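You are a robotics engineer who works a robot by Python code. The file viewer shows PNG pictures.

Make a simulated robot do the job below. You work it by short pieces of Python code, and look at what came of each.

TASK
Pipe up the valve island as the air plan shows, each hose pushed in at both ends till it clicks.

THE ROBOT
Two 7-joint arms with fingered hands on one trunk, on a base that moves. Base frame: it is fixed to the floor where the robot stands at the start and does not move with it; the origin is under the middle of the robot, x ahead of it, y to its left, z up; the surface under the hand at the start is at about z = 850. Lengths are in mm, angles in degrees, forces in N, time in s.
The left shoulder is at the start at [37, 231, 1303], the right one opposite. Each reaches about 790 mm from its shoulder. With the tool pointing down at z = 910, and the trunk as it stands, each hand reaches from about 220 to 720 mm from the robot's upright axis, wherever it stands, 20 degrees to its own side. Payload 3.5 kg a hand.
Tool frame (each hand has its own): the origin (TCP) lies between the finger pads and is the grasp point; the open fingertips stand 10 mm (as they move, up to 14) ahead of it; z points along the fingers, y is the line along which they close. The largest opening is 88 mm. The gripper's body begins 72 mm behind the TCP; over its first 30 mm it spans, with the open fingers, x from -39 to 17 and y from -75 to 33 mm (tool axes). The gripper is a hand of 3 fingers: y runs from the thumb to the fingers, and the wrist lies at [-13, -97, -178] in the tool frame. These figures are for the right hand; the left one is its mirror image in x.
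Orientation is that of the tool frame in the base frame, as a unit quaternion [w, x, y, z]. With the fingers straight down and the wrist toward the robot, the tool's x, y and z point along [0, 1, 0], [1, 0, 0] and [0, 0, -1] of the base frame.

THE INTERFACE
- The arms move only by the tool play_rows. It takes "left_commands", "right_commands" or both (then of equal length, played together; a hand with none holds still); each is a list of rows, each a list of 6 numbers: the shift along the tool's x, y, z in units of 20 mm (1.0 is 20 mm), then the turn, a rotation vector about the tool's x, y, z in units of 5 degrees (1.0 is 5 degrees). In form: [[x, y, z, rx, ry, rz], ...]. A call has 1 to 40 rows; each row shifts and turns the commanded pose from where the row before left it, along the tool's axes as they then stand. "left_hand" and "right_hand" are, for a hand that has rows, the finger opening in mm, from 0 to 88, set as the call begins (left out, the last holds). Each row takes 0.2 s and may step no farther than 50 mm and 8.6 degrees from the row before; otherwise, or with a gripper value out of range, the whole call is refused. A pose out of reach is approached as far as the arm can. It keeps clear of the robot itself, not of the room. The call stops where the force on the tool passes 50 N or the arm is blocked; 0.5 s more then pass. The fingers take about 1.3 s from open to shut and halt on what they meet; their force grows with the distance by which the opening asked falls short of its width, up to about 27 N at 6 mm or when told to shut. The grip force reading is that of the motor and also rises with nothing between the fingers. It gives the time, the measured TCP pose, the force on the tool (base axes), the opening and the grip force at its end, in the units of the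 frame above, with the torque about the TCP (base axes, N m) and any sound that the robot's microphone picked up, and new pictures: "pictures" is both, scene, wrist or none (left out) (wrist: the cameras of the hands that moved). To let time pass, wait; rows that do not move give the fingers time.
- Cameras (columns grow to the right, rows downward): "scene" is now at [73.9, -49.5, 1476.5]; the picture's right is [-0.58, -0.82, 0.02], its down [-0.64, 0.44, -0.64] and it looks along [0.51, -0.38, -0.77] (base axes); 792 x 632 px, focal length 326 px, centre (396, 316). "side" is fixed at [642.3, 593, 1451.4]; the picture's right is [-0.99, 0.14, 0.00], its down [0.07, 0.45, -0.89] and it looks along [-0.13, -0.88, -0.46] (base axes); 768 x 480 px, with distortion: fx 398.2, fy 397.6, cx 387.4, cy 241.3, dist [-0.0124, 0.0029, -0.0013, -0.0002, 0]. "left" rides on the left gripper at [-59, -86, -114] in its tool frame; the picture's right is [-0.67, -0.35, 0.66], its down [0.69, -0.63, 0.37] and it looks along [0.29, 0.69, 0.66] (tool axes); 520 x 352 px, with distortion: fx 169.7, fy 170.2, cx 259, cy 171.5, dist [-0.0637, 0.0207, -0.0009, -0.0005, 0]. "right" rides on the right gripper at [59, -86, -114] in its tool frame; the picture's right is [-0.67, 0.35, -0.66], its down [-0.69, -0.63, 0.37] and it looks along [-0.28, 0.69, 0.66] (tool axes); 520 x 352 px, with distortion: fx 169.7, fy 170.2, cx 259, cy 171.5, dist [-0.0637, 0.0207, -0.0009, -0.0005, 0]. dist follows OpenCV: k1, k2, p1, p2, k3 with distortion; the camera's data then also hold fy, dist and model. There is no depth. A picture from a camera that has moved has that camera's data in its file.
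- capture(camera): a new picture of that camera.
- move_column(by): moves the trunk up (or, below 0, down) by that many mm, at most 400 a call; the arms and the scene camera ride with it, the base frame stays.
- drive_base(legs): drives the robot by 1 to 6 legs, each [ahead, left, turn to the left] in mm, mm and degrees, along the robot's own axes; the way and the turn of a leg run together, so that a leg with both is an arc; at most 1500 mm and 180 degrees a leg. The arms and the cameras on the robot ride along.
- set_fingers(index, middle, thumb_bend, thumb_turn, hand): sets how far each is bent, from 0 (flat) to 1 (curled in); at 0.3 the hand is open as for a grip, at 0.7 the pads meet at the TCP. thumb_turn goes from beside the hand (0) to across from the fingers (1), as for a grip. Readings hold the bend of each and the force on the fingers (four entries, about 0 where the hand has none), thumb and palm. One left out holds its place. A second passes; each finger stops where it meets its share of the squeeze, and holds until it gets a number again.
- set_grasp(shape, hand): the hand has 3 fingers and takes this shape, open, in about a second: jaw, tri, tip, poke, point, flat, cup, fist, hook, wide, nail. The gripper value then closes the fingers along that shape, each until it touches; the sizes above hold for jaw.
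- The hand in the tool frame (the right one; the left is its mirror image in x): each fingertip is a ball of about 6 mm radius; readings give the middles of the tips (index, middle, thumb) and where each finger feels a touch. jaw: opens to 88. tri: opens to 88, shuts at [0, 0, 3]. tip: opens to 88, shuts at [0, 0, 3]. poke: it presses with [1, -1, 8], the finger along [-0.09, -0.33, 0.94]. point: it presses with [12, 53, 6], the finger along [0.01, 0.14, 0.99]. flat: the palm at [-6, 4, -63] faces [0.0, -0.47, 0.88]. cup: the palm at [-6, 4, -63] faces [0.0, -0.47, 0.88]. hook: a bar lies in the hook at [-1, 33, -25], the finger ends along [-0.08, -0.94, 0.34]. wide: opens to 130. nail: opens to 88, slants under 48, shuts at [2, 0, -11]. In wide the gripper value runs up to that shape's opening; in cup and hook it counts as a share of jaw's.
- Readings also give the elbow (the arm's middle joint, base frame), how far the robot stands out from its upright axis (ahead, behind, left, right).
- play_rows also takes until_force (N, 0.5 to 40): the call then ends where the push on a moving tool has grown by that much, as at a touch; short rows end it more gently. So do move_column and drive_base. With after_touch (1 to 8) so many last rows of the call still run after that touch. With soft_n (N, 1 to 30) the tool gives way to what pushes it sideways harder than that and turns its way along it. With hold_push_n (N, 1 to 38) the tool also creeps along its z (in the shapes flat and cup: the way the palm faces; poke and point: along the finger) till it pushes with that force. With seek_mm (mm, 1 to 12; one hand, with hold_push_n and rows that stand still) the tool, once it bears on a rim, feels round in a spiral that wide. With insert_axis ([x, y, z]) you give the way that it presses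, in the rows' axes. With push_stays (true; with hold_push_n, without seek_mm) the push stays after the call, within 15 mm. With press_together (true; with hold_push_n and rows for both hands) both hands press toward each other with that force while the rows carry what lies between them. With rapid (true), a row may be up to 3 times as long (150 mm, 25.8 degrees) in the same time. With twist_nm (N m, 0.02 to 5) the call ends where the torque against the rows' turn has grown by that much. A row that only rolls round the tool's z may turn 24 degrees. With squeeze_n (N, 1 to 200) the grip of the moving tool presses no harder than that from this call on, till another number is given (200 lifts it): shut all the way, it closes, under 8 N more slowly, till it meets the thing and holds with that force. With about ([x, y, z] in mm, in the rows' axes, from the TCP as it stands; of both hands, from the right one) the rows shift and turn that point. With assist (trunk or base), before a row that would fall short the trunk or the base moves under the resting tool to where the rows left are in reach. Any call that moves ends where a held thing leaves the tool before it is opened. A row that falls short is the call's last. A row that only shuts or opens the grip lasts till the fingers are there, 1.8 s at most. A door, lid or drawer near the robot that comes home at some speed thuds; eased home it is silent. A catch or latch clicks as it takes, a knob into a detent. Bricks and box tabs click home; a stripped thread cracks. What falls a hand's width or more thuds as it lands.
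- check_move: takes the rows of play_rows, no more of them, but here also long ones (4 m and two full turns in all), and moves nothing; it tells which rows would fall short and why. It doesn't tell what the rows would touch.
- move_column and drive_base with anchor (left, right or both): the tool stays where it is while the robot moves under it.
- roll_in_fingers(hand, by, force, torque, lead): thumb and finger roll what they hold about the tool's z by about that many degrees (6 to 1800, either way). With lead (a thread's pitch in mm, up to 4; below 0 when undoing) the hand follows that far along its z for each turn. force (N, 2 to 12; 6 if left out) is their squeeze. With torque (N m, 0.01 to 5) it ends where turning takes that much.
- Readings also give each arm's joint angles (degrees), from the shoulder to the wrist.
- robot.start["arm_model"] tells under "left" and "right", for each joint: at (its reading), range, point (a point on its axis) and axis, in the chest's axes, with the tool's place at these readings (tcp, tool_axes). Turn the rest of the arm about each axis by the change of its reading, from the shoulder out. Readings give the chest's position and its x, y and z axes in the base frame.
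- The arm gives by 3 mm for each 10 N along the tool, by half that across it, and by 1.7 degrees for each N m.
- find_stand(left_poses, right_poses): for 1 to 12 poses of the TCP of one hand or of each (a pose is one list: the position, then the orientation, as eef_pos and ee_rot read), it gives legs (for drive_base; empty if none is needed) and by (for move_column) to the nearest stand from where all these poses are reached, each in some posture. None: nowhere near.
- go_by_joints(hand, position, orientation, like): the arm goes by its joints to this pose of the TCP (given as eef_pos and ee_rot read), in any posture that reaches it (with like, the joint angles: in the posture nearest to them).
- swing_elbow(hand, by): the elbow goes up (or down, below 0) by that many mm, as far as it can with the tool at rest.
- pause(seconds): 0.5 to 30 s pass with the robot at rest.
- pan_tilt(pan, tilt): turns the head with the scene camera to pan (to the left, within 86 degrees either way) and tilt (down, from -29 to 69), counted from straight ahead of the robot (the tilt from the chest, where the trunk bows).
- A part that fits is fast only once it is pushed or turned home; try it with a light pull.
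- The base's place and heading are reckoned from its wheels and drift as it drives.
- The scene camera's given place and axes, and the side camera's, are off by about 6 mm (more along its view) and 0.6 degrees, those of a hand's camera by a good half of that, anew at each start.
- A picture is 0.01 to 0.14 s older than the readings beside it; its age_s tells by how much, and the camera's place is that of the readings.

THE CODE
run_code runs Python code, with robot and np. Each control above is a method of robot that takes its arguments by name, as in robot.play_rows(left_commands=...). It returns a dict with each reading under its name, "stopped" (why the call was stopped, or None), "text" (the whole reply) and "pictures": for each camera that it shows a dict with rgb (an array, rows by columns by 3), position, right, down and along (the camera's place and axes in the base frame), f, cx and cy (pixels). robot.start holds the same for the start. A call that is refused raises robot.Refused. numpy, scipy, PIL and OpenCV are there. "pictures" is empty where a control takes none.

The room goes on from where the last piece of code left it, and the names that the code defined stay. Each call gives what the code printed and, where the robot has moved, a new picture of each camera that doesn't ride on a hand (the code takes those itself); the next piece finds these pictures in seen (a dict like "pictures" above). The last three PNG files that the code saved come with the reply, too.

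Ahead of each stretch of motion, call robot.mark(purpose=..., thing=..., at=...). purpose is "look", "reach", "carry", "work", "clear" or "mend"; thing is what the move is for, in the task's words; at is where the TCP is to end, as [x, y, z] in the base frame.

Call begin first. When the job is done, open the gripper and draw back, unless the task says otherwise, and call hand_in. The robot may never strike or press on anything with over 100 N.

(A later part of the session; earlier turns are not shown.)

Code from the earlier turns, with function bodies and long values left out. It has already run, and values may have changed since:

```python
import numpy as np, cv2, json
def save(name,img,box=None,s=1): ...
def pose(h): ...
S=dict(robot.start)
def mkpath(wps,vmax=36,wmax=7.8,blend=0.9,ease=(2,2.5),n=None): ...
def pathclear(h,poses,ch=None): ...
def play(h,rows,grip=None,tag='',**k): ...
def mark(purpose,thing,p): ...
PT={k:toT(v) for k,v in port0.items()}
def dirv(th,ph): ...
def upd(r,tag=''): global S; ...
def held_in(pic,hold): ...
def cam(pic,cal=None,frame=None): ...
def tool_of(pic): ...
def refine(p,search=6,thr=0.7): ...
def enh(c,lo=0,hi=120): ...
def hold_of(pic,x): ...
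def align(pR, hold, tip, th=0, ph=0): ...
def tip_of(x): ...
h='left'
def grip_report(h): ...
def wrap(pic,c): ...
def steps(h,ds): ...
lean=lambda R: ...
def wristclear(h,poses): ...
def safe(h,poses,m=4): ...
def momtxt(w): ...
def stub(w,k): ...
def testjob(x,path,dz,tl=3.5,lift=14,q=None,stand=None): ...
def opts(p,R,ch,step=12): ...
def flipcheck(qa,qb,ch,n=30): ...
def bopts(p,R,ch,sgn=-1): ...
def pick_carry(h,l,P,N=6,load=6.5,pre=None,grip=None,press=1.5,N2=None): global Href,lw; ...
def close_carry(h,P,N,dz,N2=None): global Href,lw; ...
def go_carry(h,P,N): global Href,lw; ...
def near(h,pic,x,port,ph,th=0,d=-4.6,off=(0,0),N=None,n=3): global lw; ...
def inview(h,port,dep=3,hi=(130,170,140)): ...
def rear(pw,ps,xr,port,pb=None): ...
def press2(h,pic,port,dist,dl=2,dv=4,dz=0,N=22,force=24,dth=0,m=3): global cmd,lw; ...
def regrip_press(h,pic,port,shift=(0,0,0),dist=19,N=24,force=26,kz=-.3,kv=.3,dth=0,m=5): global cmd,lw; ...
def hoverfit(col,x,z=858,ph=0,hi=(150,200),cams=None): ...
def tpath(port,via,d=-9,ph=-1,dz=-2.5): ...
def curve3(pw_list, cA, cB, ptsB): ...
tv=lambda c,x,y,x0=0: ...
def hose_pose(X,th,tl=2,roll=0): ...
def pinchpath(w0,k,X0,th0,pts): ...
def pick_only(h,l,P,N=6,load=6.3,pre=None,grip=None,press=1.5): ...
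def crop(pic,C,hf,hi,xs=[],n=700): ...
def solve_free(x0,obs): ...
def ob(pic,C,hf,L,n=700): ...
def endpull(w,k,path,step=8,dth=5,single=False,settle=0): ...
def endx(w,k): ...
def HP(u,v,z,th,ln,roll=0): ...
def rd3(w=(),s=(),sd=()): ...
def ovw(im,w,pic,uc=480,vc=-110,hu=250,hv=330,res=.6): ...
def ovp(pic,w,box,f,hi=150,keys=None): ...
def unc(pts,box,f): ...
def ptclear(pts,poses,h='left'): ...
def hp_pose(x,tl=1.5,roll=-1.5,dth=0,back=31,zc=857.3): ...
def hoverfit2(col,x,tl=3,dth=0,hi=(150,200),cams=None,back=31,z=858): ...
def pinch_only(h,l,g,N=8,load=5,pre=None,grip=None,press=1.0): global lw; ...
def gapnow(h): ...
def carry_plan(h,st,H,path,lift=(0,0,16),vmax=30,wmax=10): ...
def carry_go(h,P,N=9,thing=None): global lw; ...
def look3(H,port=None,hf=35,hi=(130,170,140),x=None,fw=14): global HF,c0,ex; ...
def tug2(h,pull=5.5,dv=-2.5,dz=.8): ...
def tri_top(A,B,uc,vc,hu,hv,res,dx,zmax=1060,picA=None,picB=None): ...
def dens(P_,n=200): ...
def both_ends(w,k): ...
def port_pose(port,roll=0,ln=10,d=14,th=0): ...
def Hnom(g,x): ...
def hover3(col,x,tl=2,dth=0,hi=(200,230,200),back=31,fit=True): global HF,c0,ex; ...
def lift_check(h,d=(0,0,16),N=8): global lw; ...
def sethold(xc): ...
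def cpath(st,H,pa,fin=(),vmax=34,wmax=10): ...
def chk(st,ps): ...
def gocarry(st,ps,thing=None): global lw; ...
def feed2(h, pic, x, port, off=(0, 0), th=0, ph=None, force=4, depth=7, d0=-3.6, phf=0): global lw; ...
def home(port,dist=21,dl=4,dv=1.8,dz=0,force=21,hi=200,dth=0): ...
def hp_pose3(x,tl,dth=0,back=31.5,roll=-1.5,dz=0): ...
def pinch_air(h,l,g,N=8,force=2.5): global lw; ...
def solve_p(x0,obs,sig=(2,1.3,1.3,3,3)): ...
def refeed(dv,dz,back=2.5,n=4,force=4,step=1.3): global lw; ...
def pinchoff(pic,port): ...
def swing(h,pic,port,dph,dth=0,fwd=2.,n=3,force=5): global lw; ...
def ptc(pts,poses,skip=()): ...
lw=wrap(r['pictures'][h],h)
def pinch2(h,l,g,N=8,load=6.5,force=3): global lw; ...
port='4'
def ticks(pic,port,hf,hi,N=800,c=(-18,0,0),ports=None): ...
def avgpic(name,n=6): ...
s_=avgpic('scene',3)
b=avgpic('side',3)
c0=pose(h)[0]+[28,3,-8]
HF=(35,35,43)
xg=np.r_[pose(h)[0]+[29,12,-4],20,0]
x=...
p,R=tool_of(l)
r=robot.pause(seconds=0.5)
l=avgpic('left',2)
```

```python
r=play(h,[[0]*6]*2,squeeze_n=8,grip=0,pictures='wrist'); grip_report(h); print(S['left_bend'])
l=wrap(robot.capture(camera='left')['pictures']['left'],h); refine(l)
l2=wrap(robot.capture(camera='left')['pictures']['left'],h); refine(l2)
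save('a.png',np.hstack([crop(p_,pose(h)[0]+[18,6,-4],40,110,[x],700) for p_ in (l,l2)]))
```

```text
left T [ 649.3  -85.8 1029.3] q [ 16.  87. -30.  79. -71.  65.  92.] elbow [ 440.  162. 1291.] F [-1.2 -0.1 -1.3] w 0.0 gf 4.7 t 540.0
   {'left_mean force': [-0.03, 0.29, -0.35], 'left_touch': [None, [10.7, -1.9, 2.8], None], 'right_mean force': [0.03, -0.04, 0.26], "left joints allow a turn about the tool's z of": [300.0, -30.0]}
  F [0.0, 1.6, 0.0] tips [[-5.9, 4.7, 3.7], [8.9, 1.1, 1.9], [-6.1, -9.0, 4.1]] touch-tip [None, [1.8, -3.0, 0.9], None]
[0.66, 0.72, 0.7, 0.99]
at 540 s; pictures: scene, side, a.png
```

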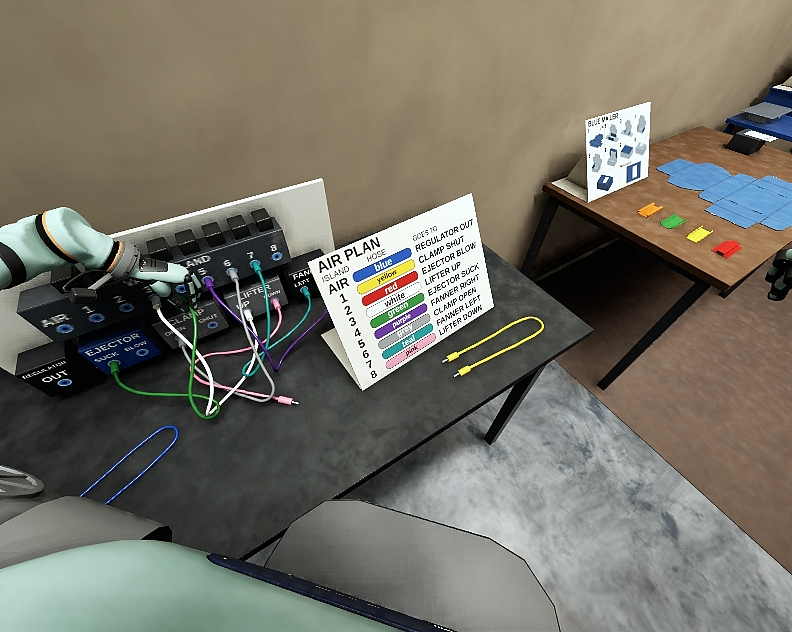

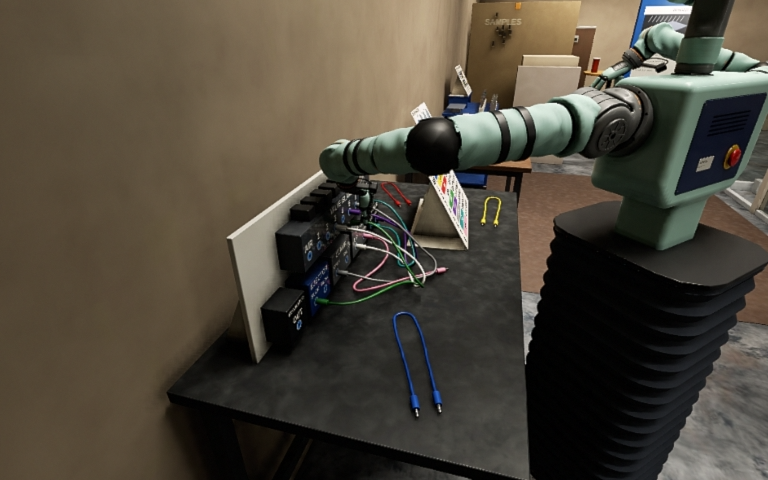

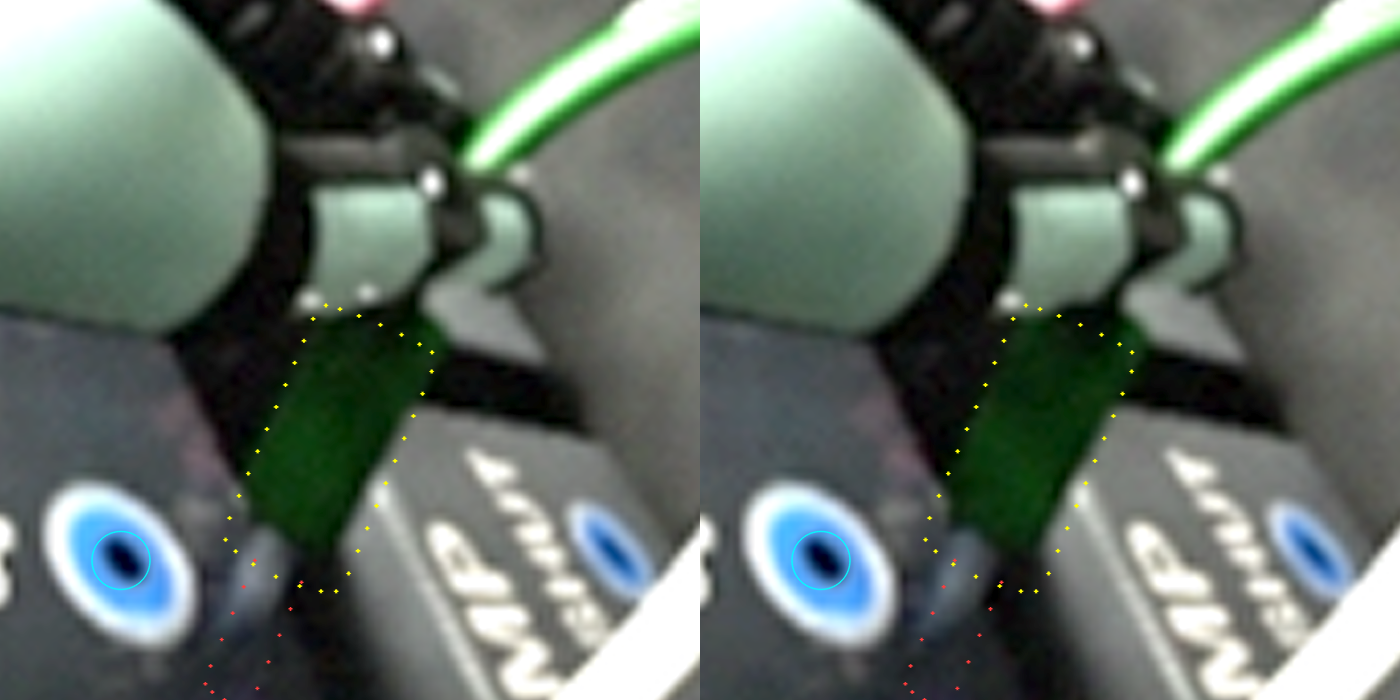

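```python
ims=[]
for k in range(2):
    l=avgpic('left',1); s_=avgpic('scene',1); b=avgpic('side',1)
    c0=pose(h)[0]+[28,6,-8]; HF=(38,38,43)
    ims.append(np.hstack([crop(p_,c0,f_,h_,[],600) for p_,f_,h_ in zip((l,s_,b),HF,(90,90,120))]))
save('a.png',np.vstack(ims))
```

```text
at 540 s; pictures: a.png
```

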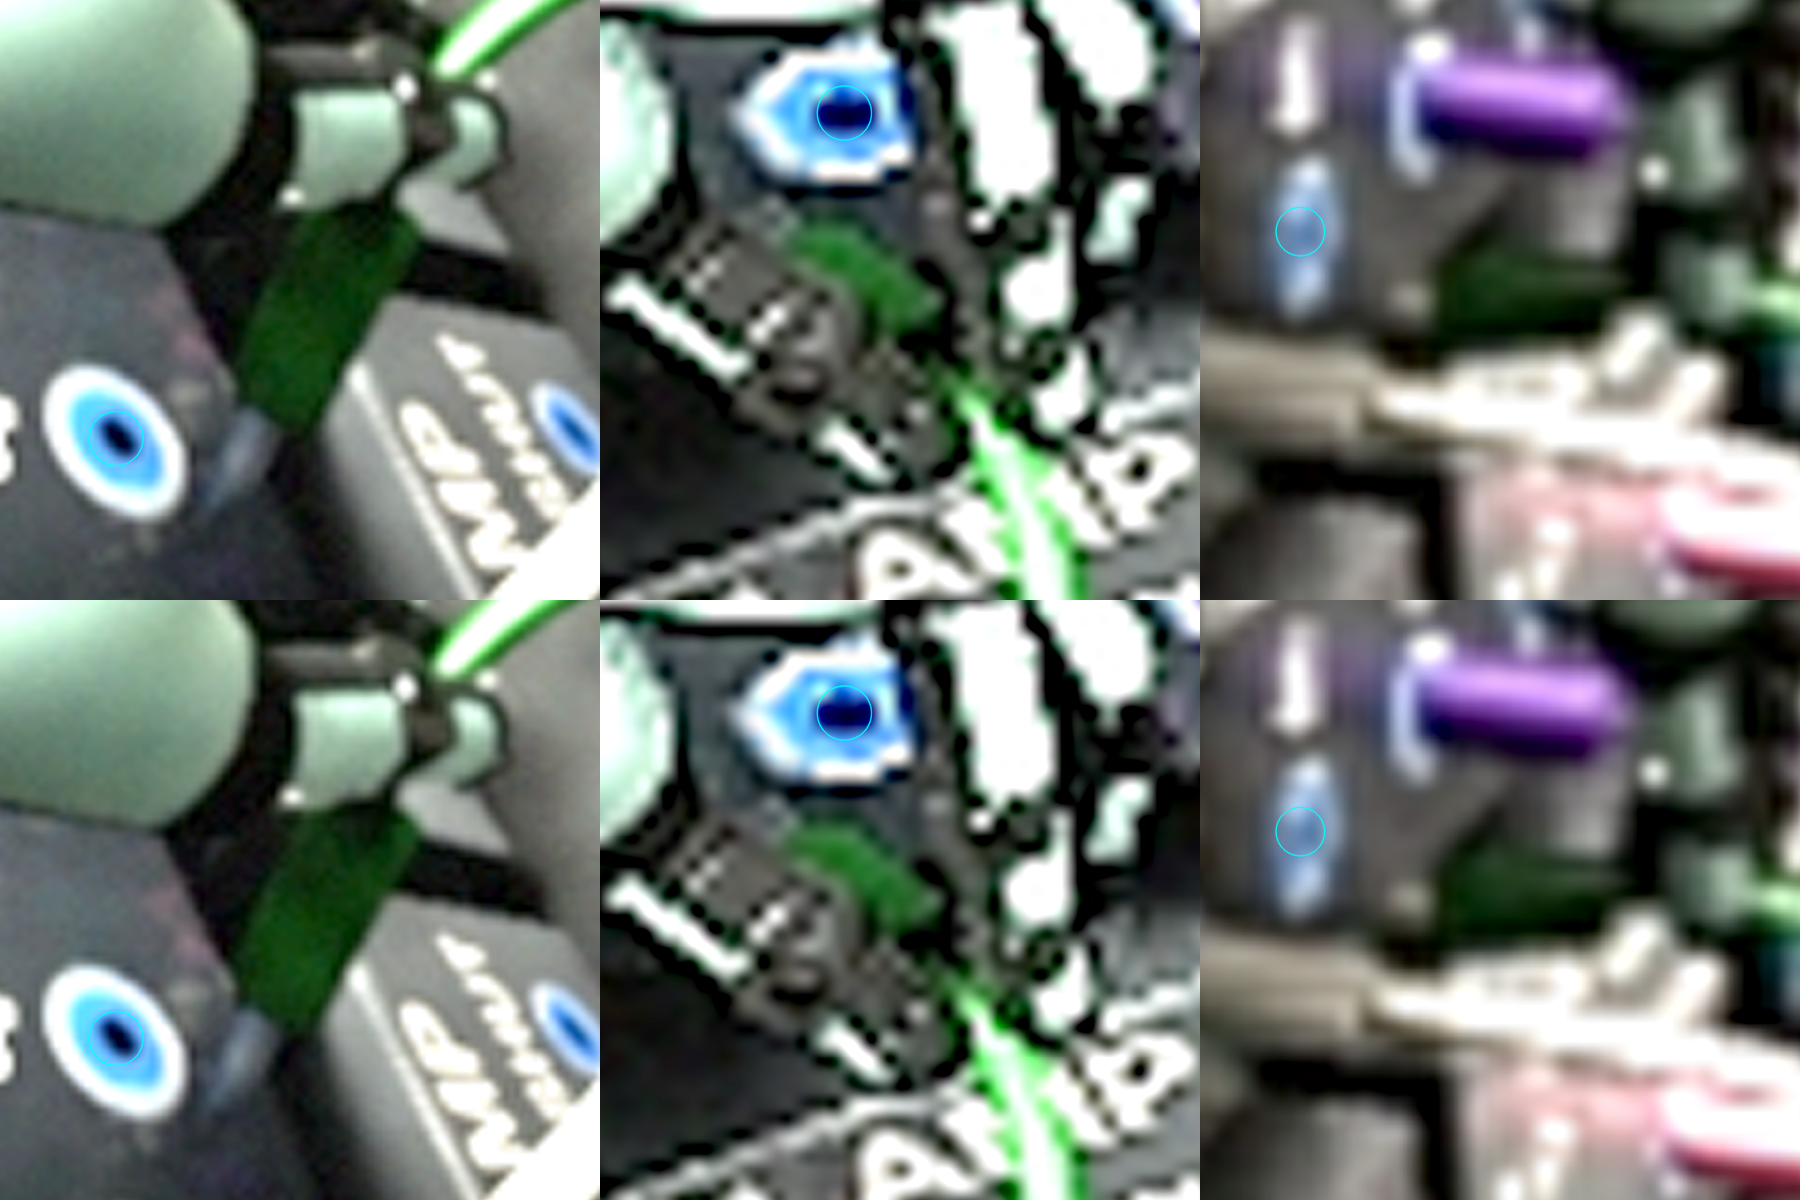

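```python
xg=np.r_[pose(h)[0]+[26,10,-6],15,-8]
x=solve_p(xg,rd3(w=[('pt',268,412,13,.6),('pt',215,500,28,1.),('ln',362,235,.6)],s=[('ln',800,270,1.2),('ln',880,335,1.5)],sd=[('pt',1432,300,13,1.),('ln',1560,290,1)]),sig=(6,8,6,15,15))
save('a.png',np.hstack([crop(p_,c0,f_,h_,[x],600) for p_,f_,h_ in zip((l,s_,b),HF,(70,90,100))]))
p,R=tool_of(l); print('in tool',(R.T@(x[:3]-p)).round(1),(R.T@dirv(x[3],x[4])).round(2))
```

```text
x [ 673.6  -74.2 1024.9   17.    -2.1] d [-1.7  1.6  1.6  2.   5.9] res [ 0.3 -1.7 -0.1  1.  -0.5  0.2  1.3 -1.8  0.   0.5] tip [-7.6 15.  -4.2]
in tool [ 22.4 -14.6   5.8] [ 0.9 -0.4  0.1]
at 540 s; pictures: a.png
```

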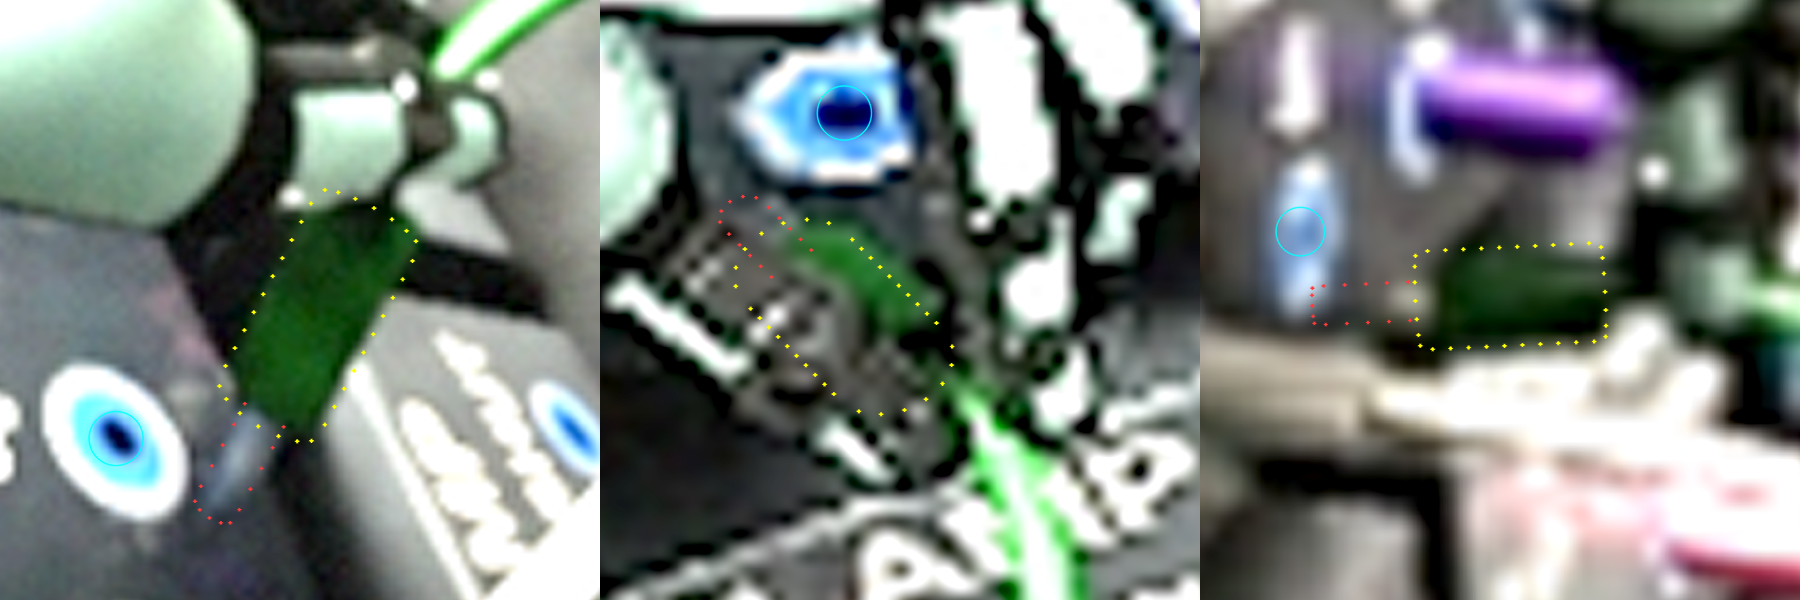

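```python
x2=x.copy(); x2[:3]-=1.8*dirv(x[3],x[4])
hold=hold_of(l,x2); st=tool_of(l); e=align(st,hold,PT[port]+[-5,0,0],0,3); ps=mkpath([st,e],vmax=8,wmax=3.5,ease=(1.2,1.5))
print(len(ps),e[0].round(1),lean(e[1]),safe(h,ps)); e2=align(st,hold,PT[port]+[18,0,0],0,0); print(pathclear(h,[e2])[0],wristclear(h,[e2])); print(chk(st,ps+[e2]))
print([ (tip_of(held_in_pose(p_,hold))-PT[port]).round(1) for p_ in ps] if 'held_in_pose' in globals() else hold)
```

```text
clear (24, 'sol', 2) wrist 74.1 
7 [ 650.2  -86.2 1029.7] 5.792496292757911 True
(0, 'sol', 2) 71.53195458894243
every row is in reach
left fingertips at the last pose, as now bent (base frame): [[574.0, -352.0, 1027.0], [587.0, -359.0, 1029.0], [584.0, -341.0, 1028.0]]
{'C': array([ 20.7, -13.9,   5.7]), 'a': array([ 0.9, -0.4,  0. ])}
at 540 s; pictures: scene, side
```

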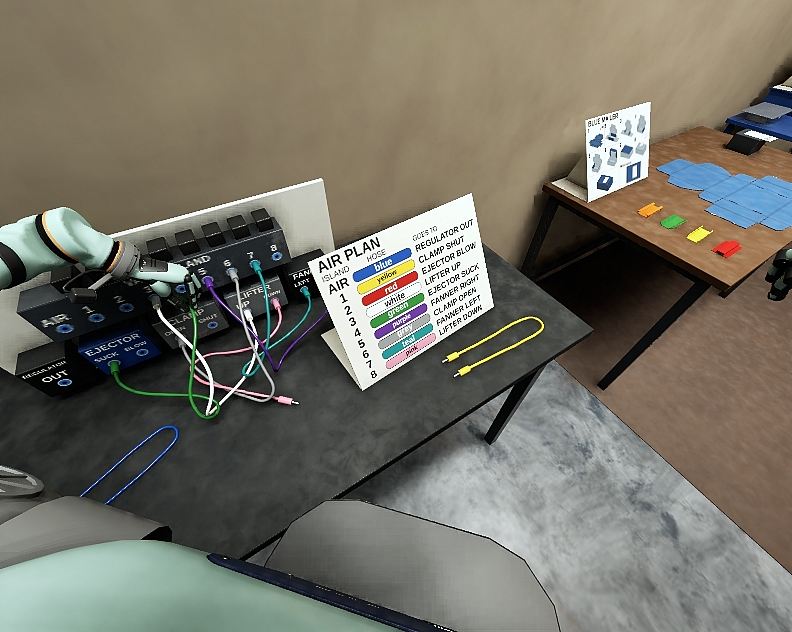

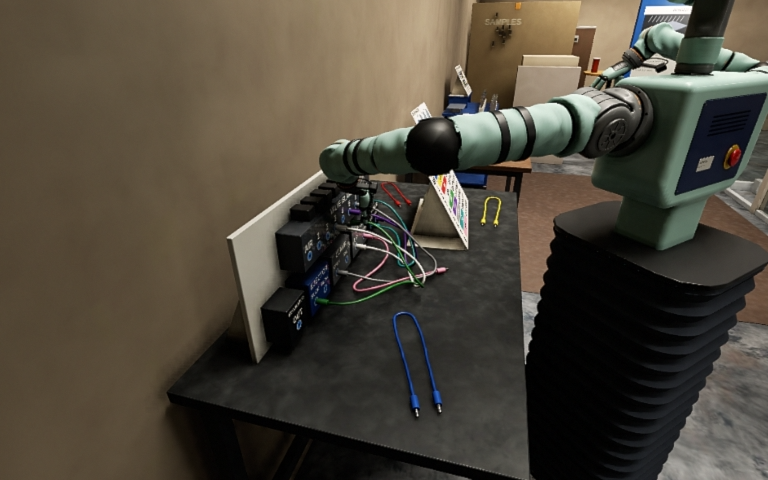

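```python
H=near(h,l,x2,port,ph=4,d=-5.5)
l=lw; refine(l); s_=avgpic('scene',2); b=avgpic('side',2)
x0=look3(H,port,hf=28,hi=(90,120,110))
save('b.png',np.hstack([ticks(l,port,24,90,N=600,c=(-14,0,0)),ticks(s_,port,30,130,N=600),ticks(b,port,40,110,N=600,ports=['3','4','5'])]))
```

```text
clear (26, 'island', 3) wrist 74.4 
left T [ 647.8  -85.2 1027.8] q [ 19.  86. -33.  77. -75.  73.  73.] elbow [ 446.  157. 1287.] F [-0.2  0.2 -0.8] w 0.0 gf 3.6 t 542.0
   {'left_touch': [None, [11.6, -1.7, 3.7], None], "left joints allow a turn about the tool's z of": [230.0, -40.0]}
  F [0.0, 1.1, 0.1] tips [[-5.2, 5.5, 4.9], [9.1, 1.0, 3.7], [-5.7, -8.4, 4.1]] touch-tip [None, [2.5, -2.7, 0.0], None]
nominal [ 673.8  -80.3 1026.     0.     4. ] tip [-6.3  0.8 -0.1]
at 542 s; pictures: scene, side, a.png, b.png
```

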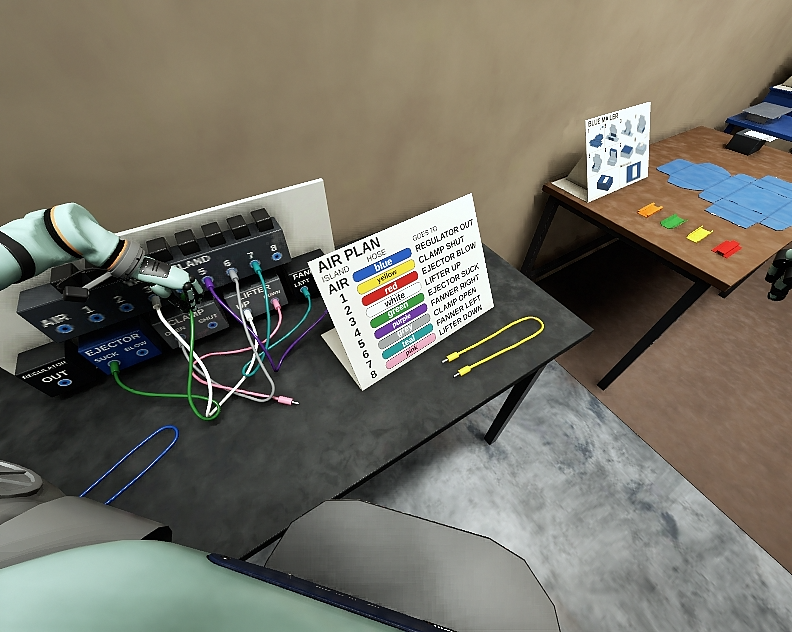

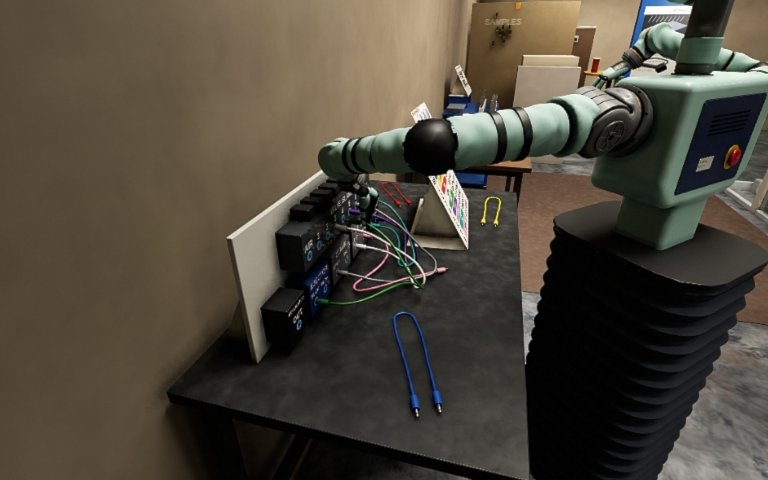

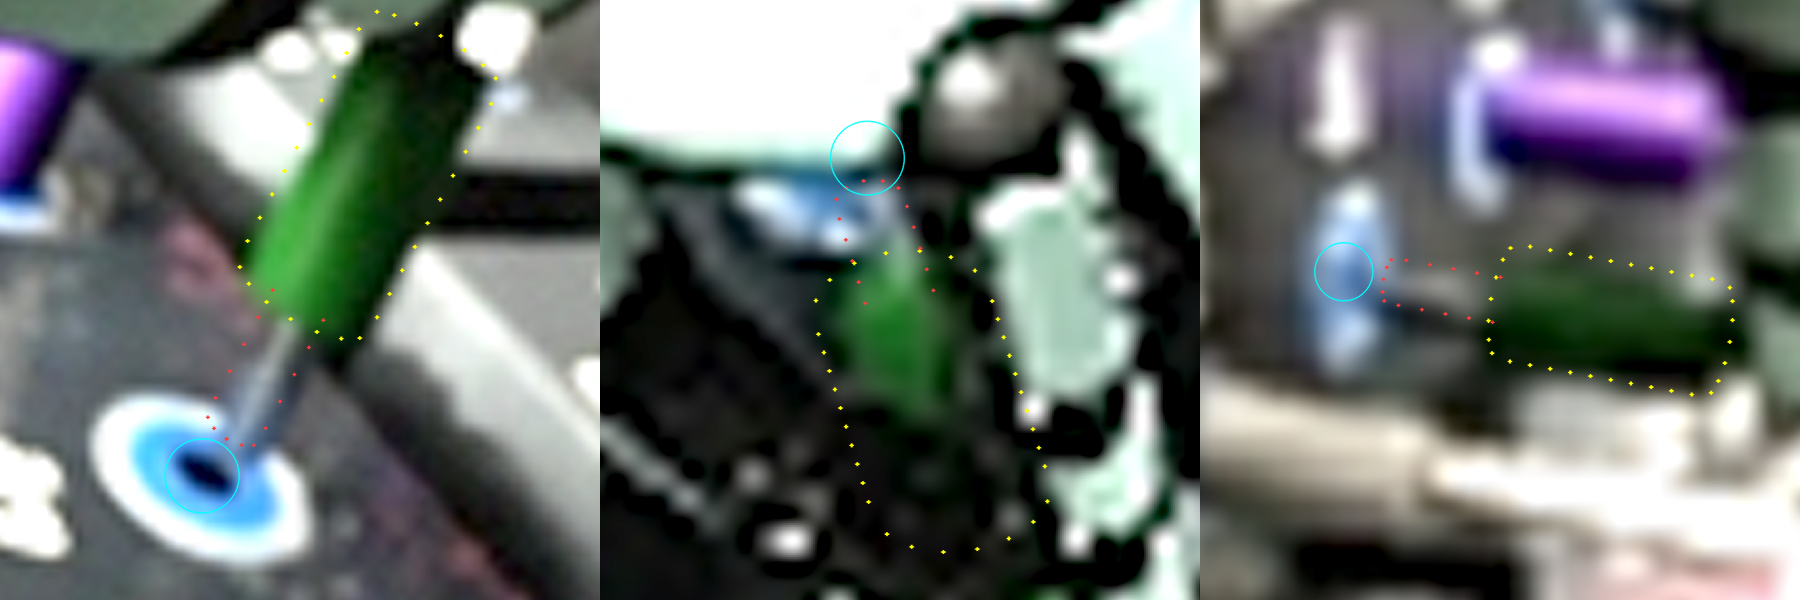

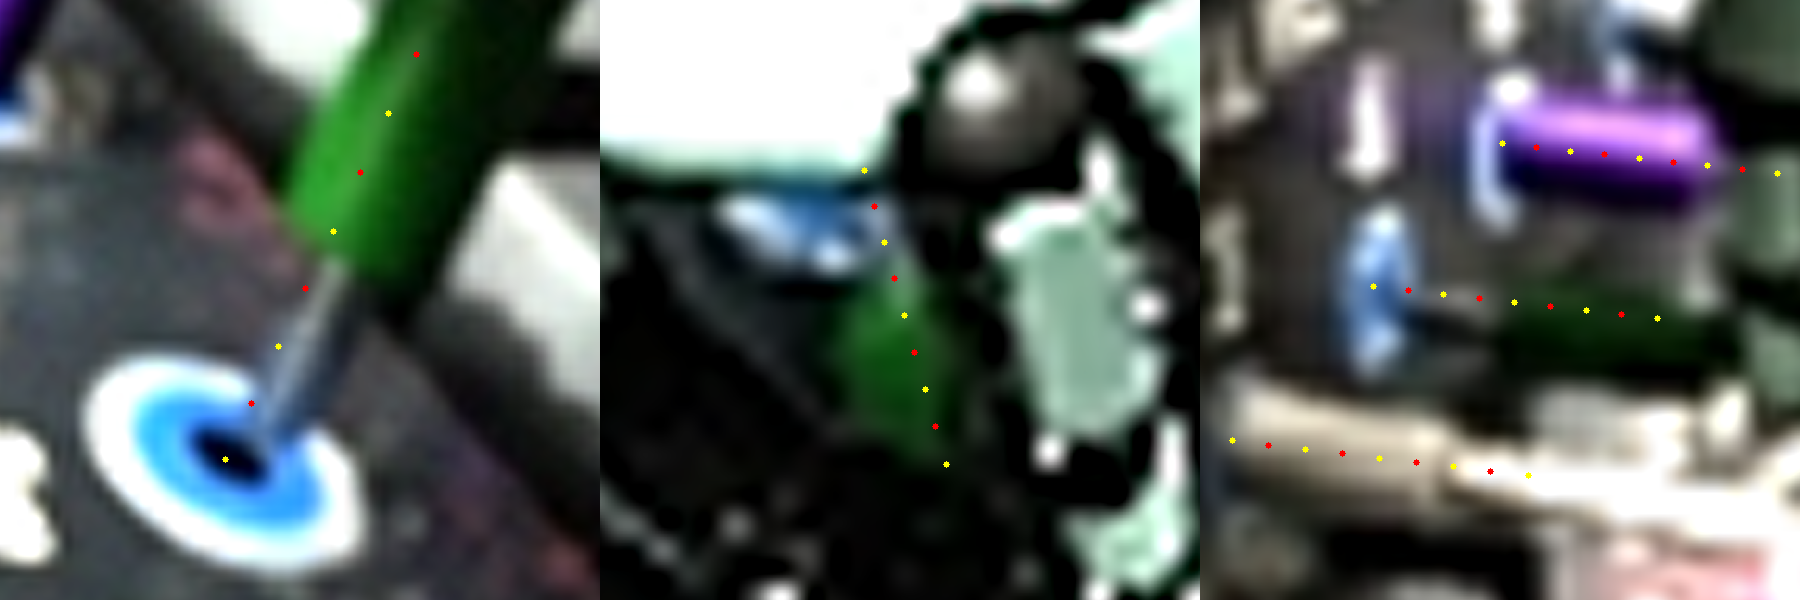

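```python
x=solve_p(x0,rd3(w=[('ln',243,445,.35),('ln',300,340,.35),('pt',315,300,13,1.2),('ln',420,70,.6)],s=[('ln',874,215,.8),('ln',886,265,.8)],sd=[('ln',1410,296,.7),('ln',1470,304,.7),('pt',1500,308,13,1.),('ln',1680,335,1.)]),sig=(2,2,2,4,4))
look3(H,port,hf=28,hi=(90,120,110),x=x)
```

```text
x [ 674.4  -80.  1025.5    0.8    1.3] d [ 0.6  0.4 -0.5  0.8 -2.7] res [ 0.3 -1.4 -0.1  0.   0.6  0.5  0.   0.5  0.5  0.2  0.4 -0.1] tip [-5.6  1.5 -1.9]
nominal [ 673.8  -80.3 1026.     0.     4. ] tip [-6.3  0.8 -0.1]
at 542 s; pictures: a.png
```

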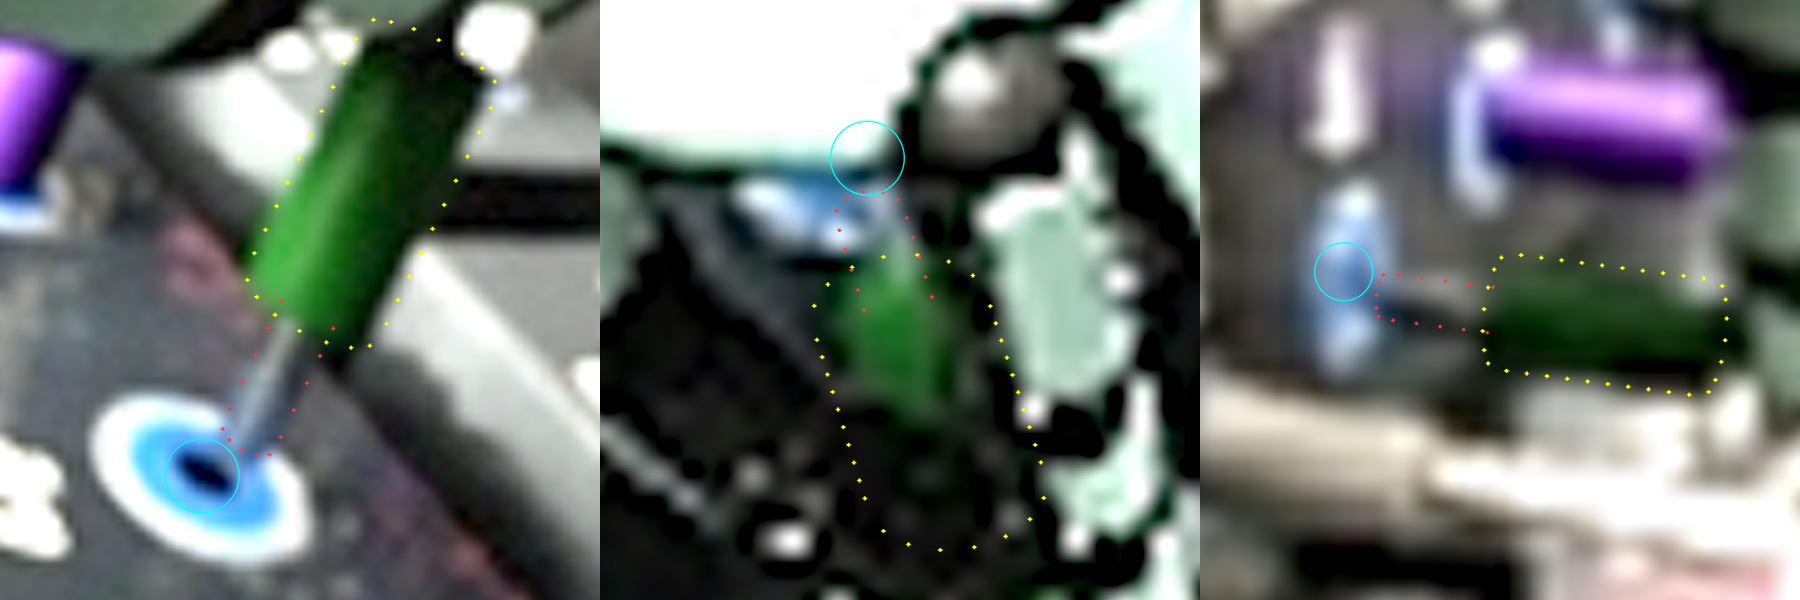

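```python
mark('work','green hose into port 4',PT[port]+[-38,-4,2])
H=near(h,l,x,port,ph=1.5,th=0.5,d=-3.2,off=(0,-.2))
l=lw; refine(l); s_=avgpic('scene',2); b=avgpic('side',2)
x0=held_in(l,H); print((tip_of(x0)-PT[port]).round(1))
save('b.png',np.hstack([ticks(l,port,20,90,N=600,c=(-10,0,0)),ticks(s_,port,30,130,N=600),ticks(b,port,40,110,N=600,ports=['3','4','5'])]))
```

```text
clear (25, 'sol', 2) wrist 75.6 
left T [ 650.6  -87.  1030. ] q [ 21.  86. -33.  76. -76.  74.  72.] elbow [ 449.  155. 1289.] F [-0.7  0.3 -0.2] w 0.0 gf 3.6 t 542.8
   {'left_touch': [None, [11.4, -2.0, 3.4], None], "left joints allow a turn about the tool's z of": [230.0, -40.0]}
  F [0.0, 1.2, 0.0] tips [[-5.2, 5.5, 4.9], [9.1, 1.0, 3.7], [-5.7, -8.4, 4.1]] touch-tip [None, [2.3, -3.0, -0.3], None]
[-2.6 -0.9 -0.8]
at 543 s; pictures: scene, side, b.png
```

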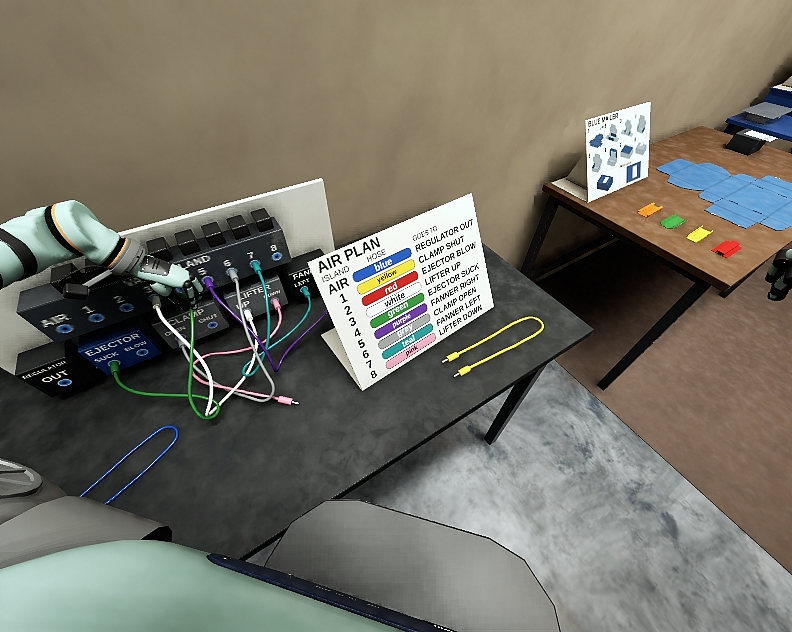

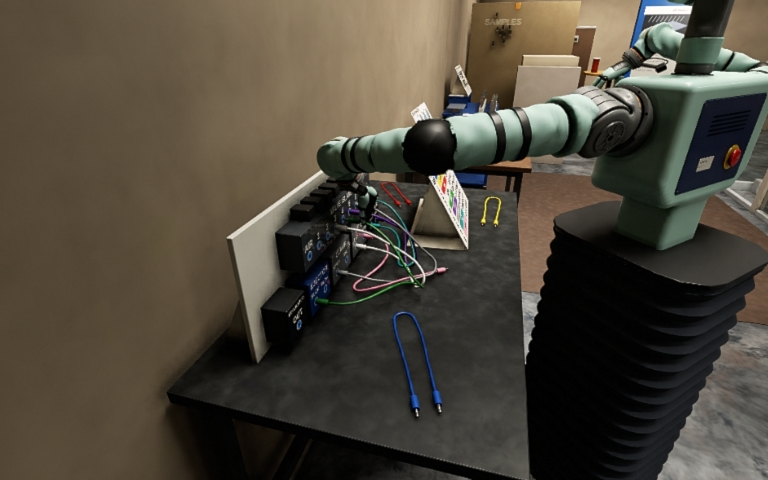

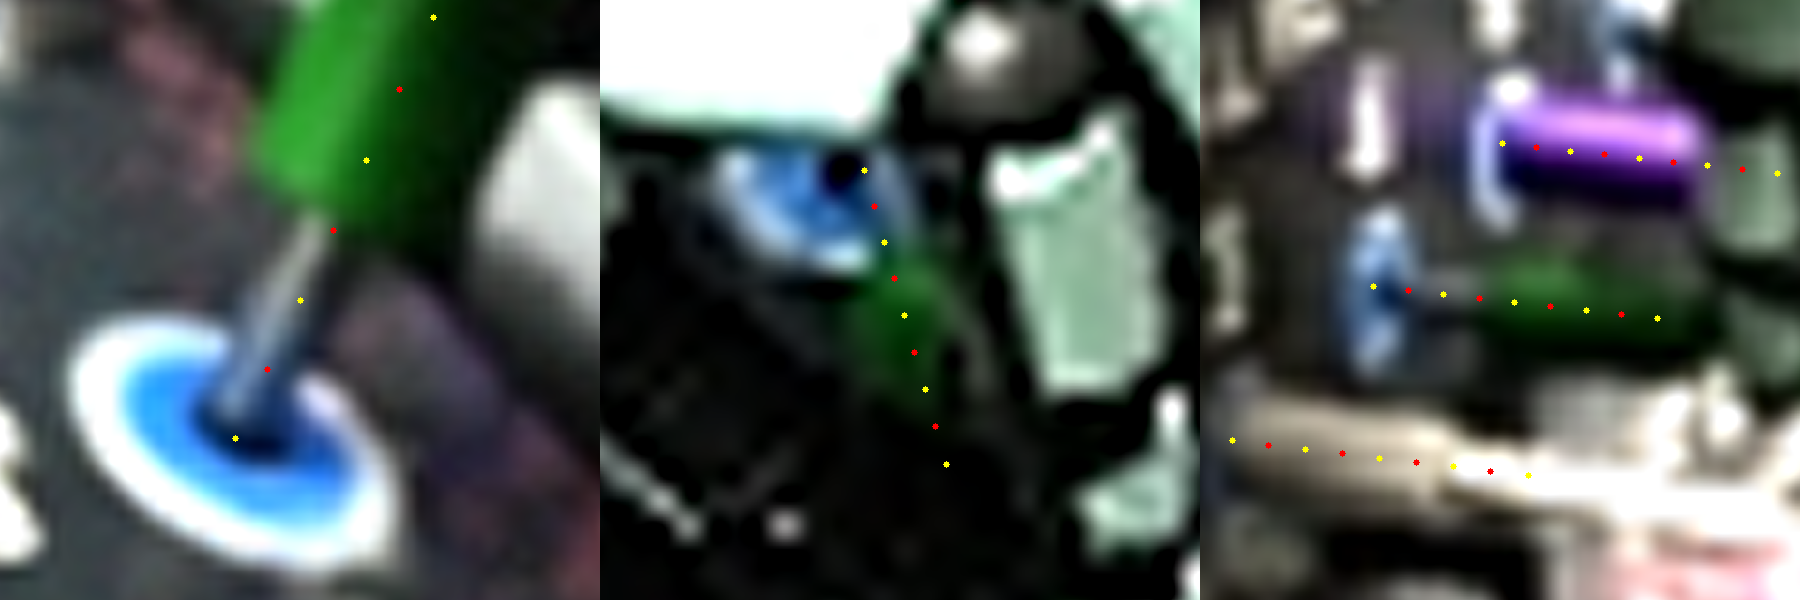

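```python
hold=H
r=play(h,steps(h,[(.4,.6,.3),(1.1,0,0),(1.1,0,0),(1.2,0,0),(1.6,0,0),(2,0,0),(2,0,0)]),until_force=3.5,pictures='wrist'); lw=wrap(r['pictures'][h],h); l=lw; refine(l); grip_report(h)
s_=avgpic('scene',2); b=avgpic('side',2)
x0=held_in(l,H); print((tip_of(x0)-PT[port]).round(1))
save('b.png',np.hstack([ticks(l,port,20,90,N=600,c=(-10,0,0)),ticks(s_,port,30,130,N=600),ticks(b,port,40,110,N=600,ports=['3','4','5'])]))
```

```text
left T [ 656.   -86.9 1029.7] q [ 22.  85. -34.  75. -76.  75.  71.] elbow [ 450.  149. 1288.] F [-3.6 -0.6 -0.1] w 0.0 gf 6.5 t 544.7
  STOPPED stopped in row 7 (left hand): the force on the tool changed by as much as was asked; the commanded pose now lies on the row's line, as far along as the tool got
   {'left_touch': [None, [11.0, -3.2, 4.3], None], "left joints allow a turn about the tool's z of": [240.0, -40.0], 'stopped in row 7 (left hand)': "the force on the tool changed by as much as was asked; the commanded pose now lies on the row's line, as far along as the tool got"}
  F [0.1, 1.3, 0.0] tips [[-4.6, 5.3, 3.7], [9.1, 1.0, 3.7], [-5.3, -8.7, 3.9]] touch-tip [None, [1.9, -4.2, 0.6], None]
[ 2.3 -0.9 -0.6]
at 545 s; pictures: scene, side, b.png
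```

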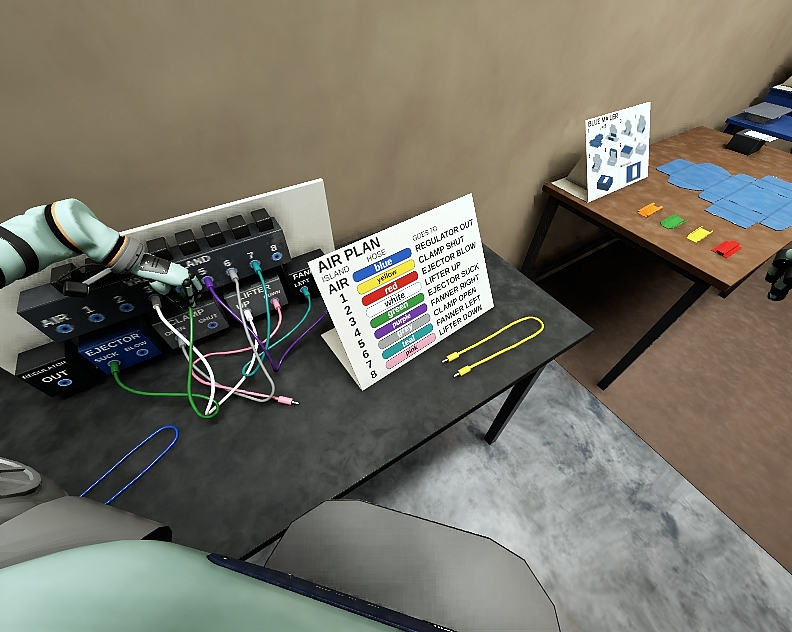

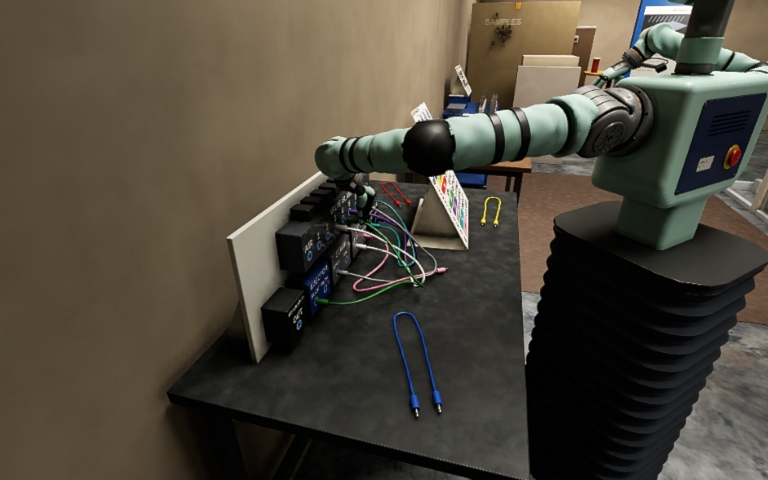

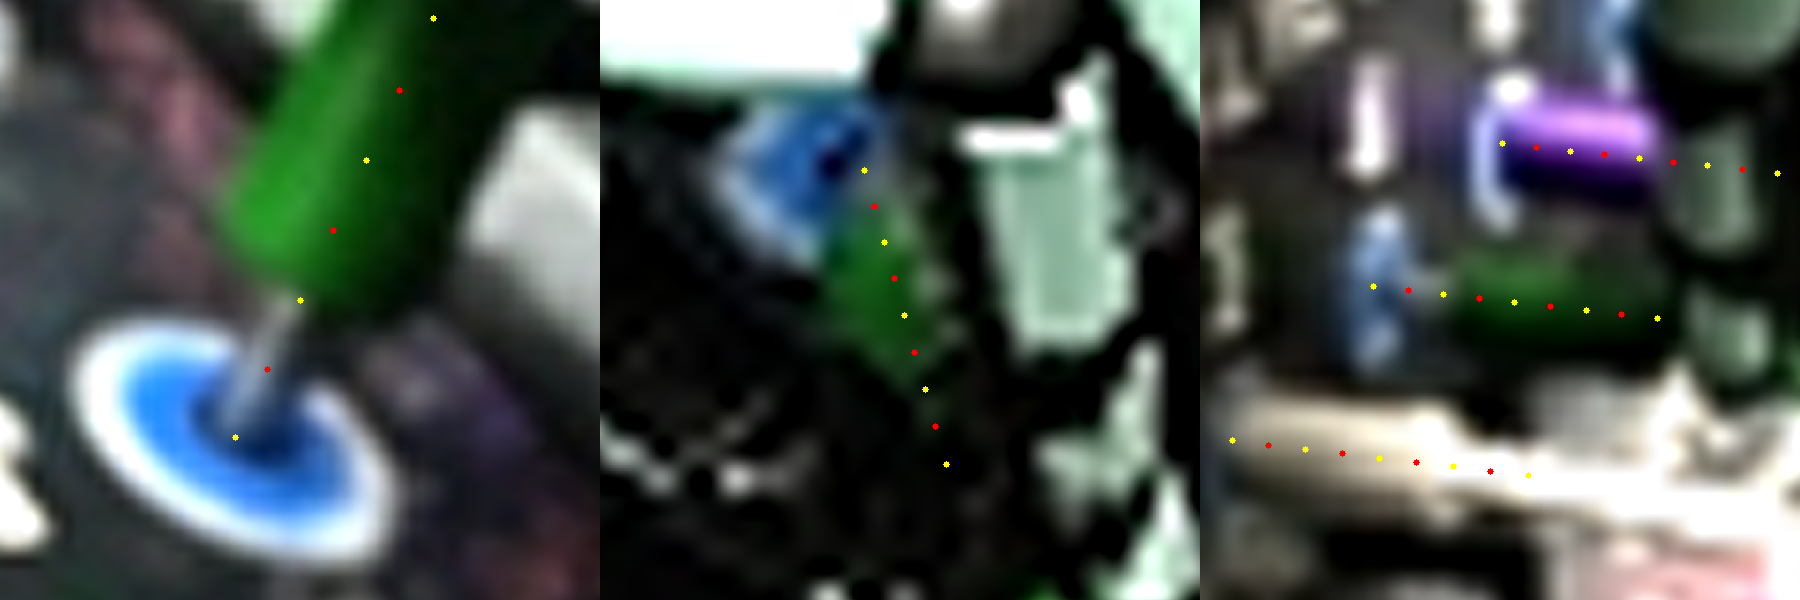

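```python
pinchoff(l,port)
hd=press2(h,l,port,21,dl=3,dv=1.5,dz=0,N=24,force=21,m=2)
if hd and 'snap' in str(hd):
    F=tug2(h)
l=lw; refine(l); s_=avgpic('scene',2); b=avgpic('side',2)
save('b.png',np.hstack([ticks(l,port,28,90,N=600,c=(-14,0,0)),ticks(s_,port,30,130,N=600),ticks(b,port,40,110,N=600,ports=['3','4','5'])]))
```

```text
pinch-port [-51.7  -3.2  -1.7] axis in tool [ 0.9 -0.4  0.1]
  lean + 3.0 wrist 74.0 (7, 'island', 7)
left T [ 671.4  -84.7 1033. ] q [ 24.  84. -35.  71. -78.  76.  69.] elbow [ 453.  144. 1283.] F [-16.   -0.2   1.9] w 0.0 gf 4.8 t 546.6
   {'left_touch': [None, [7.4, -1.1, 4.4], None], "left joints allow a turn about the tool's z of": [230.0, -40.0]}
  F [0.1, 3.4, 0.1] tips [[-5.0, 7.3, 5.7], [9.9, 2.0, 3.3], [-8.3, -5.8, 3.7]] touch-tip [None, [-2.5, -3.1, 1.1], None]
heard None F [-16.   -0.2   1.9] M [ 19. 129.  10.] moved [14.7  2.7  2.8]
at 547 s; pictures: scene, side, b.png
```

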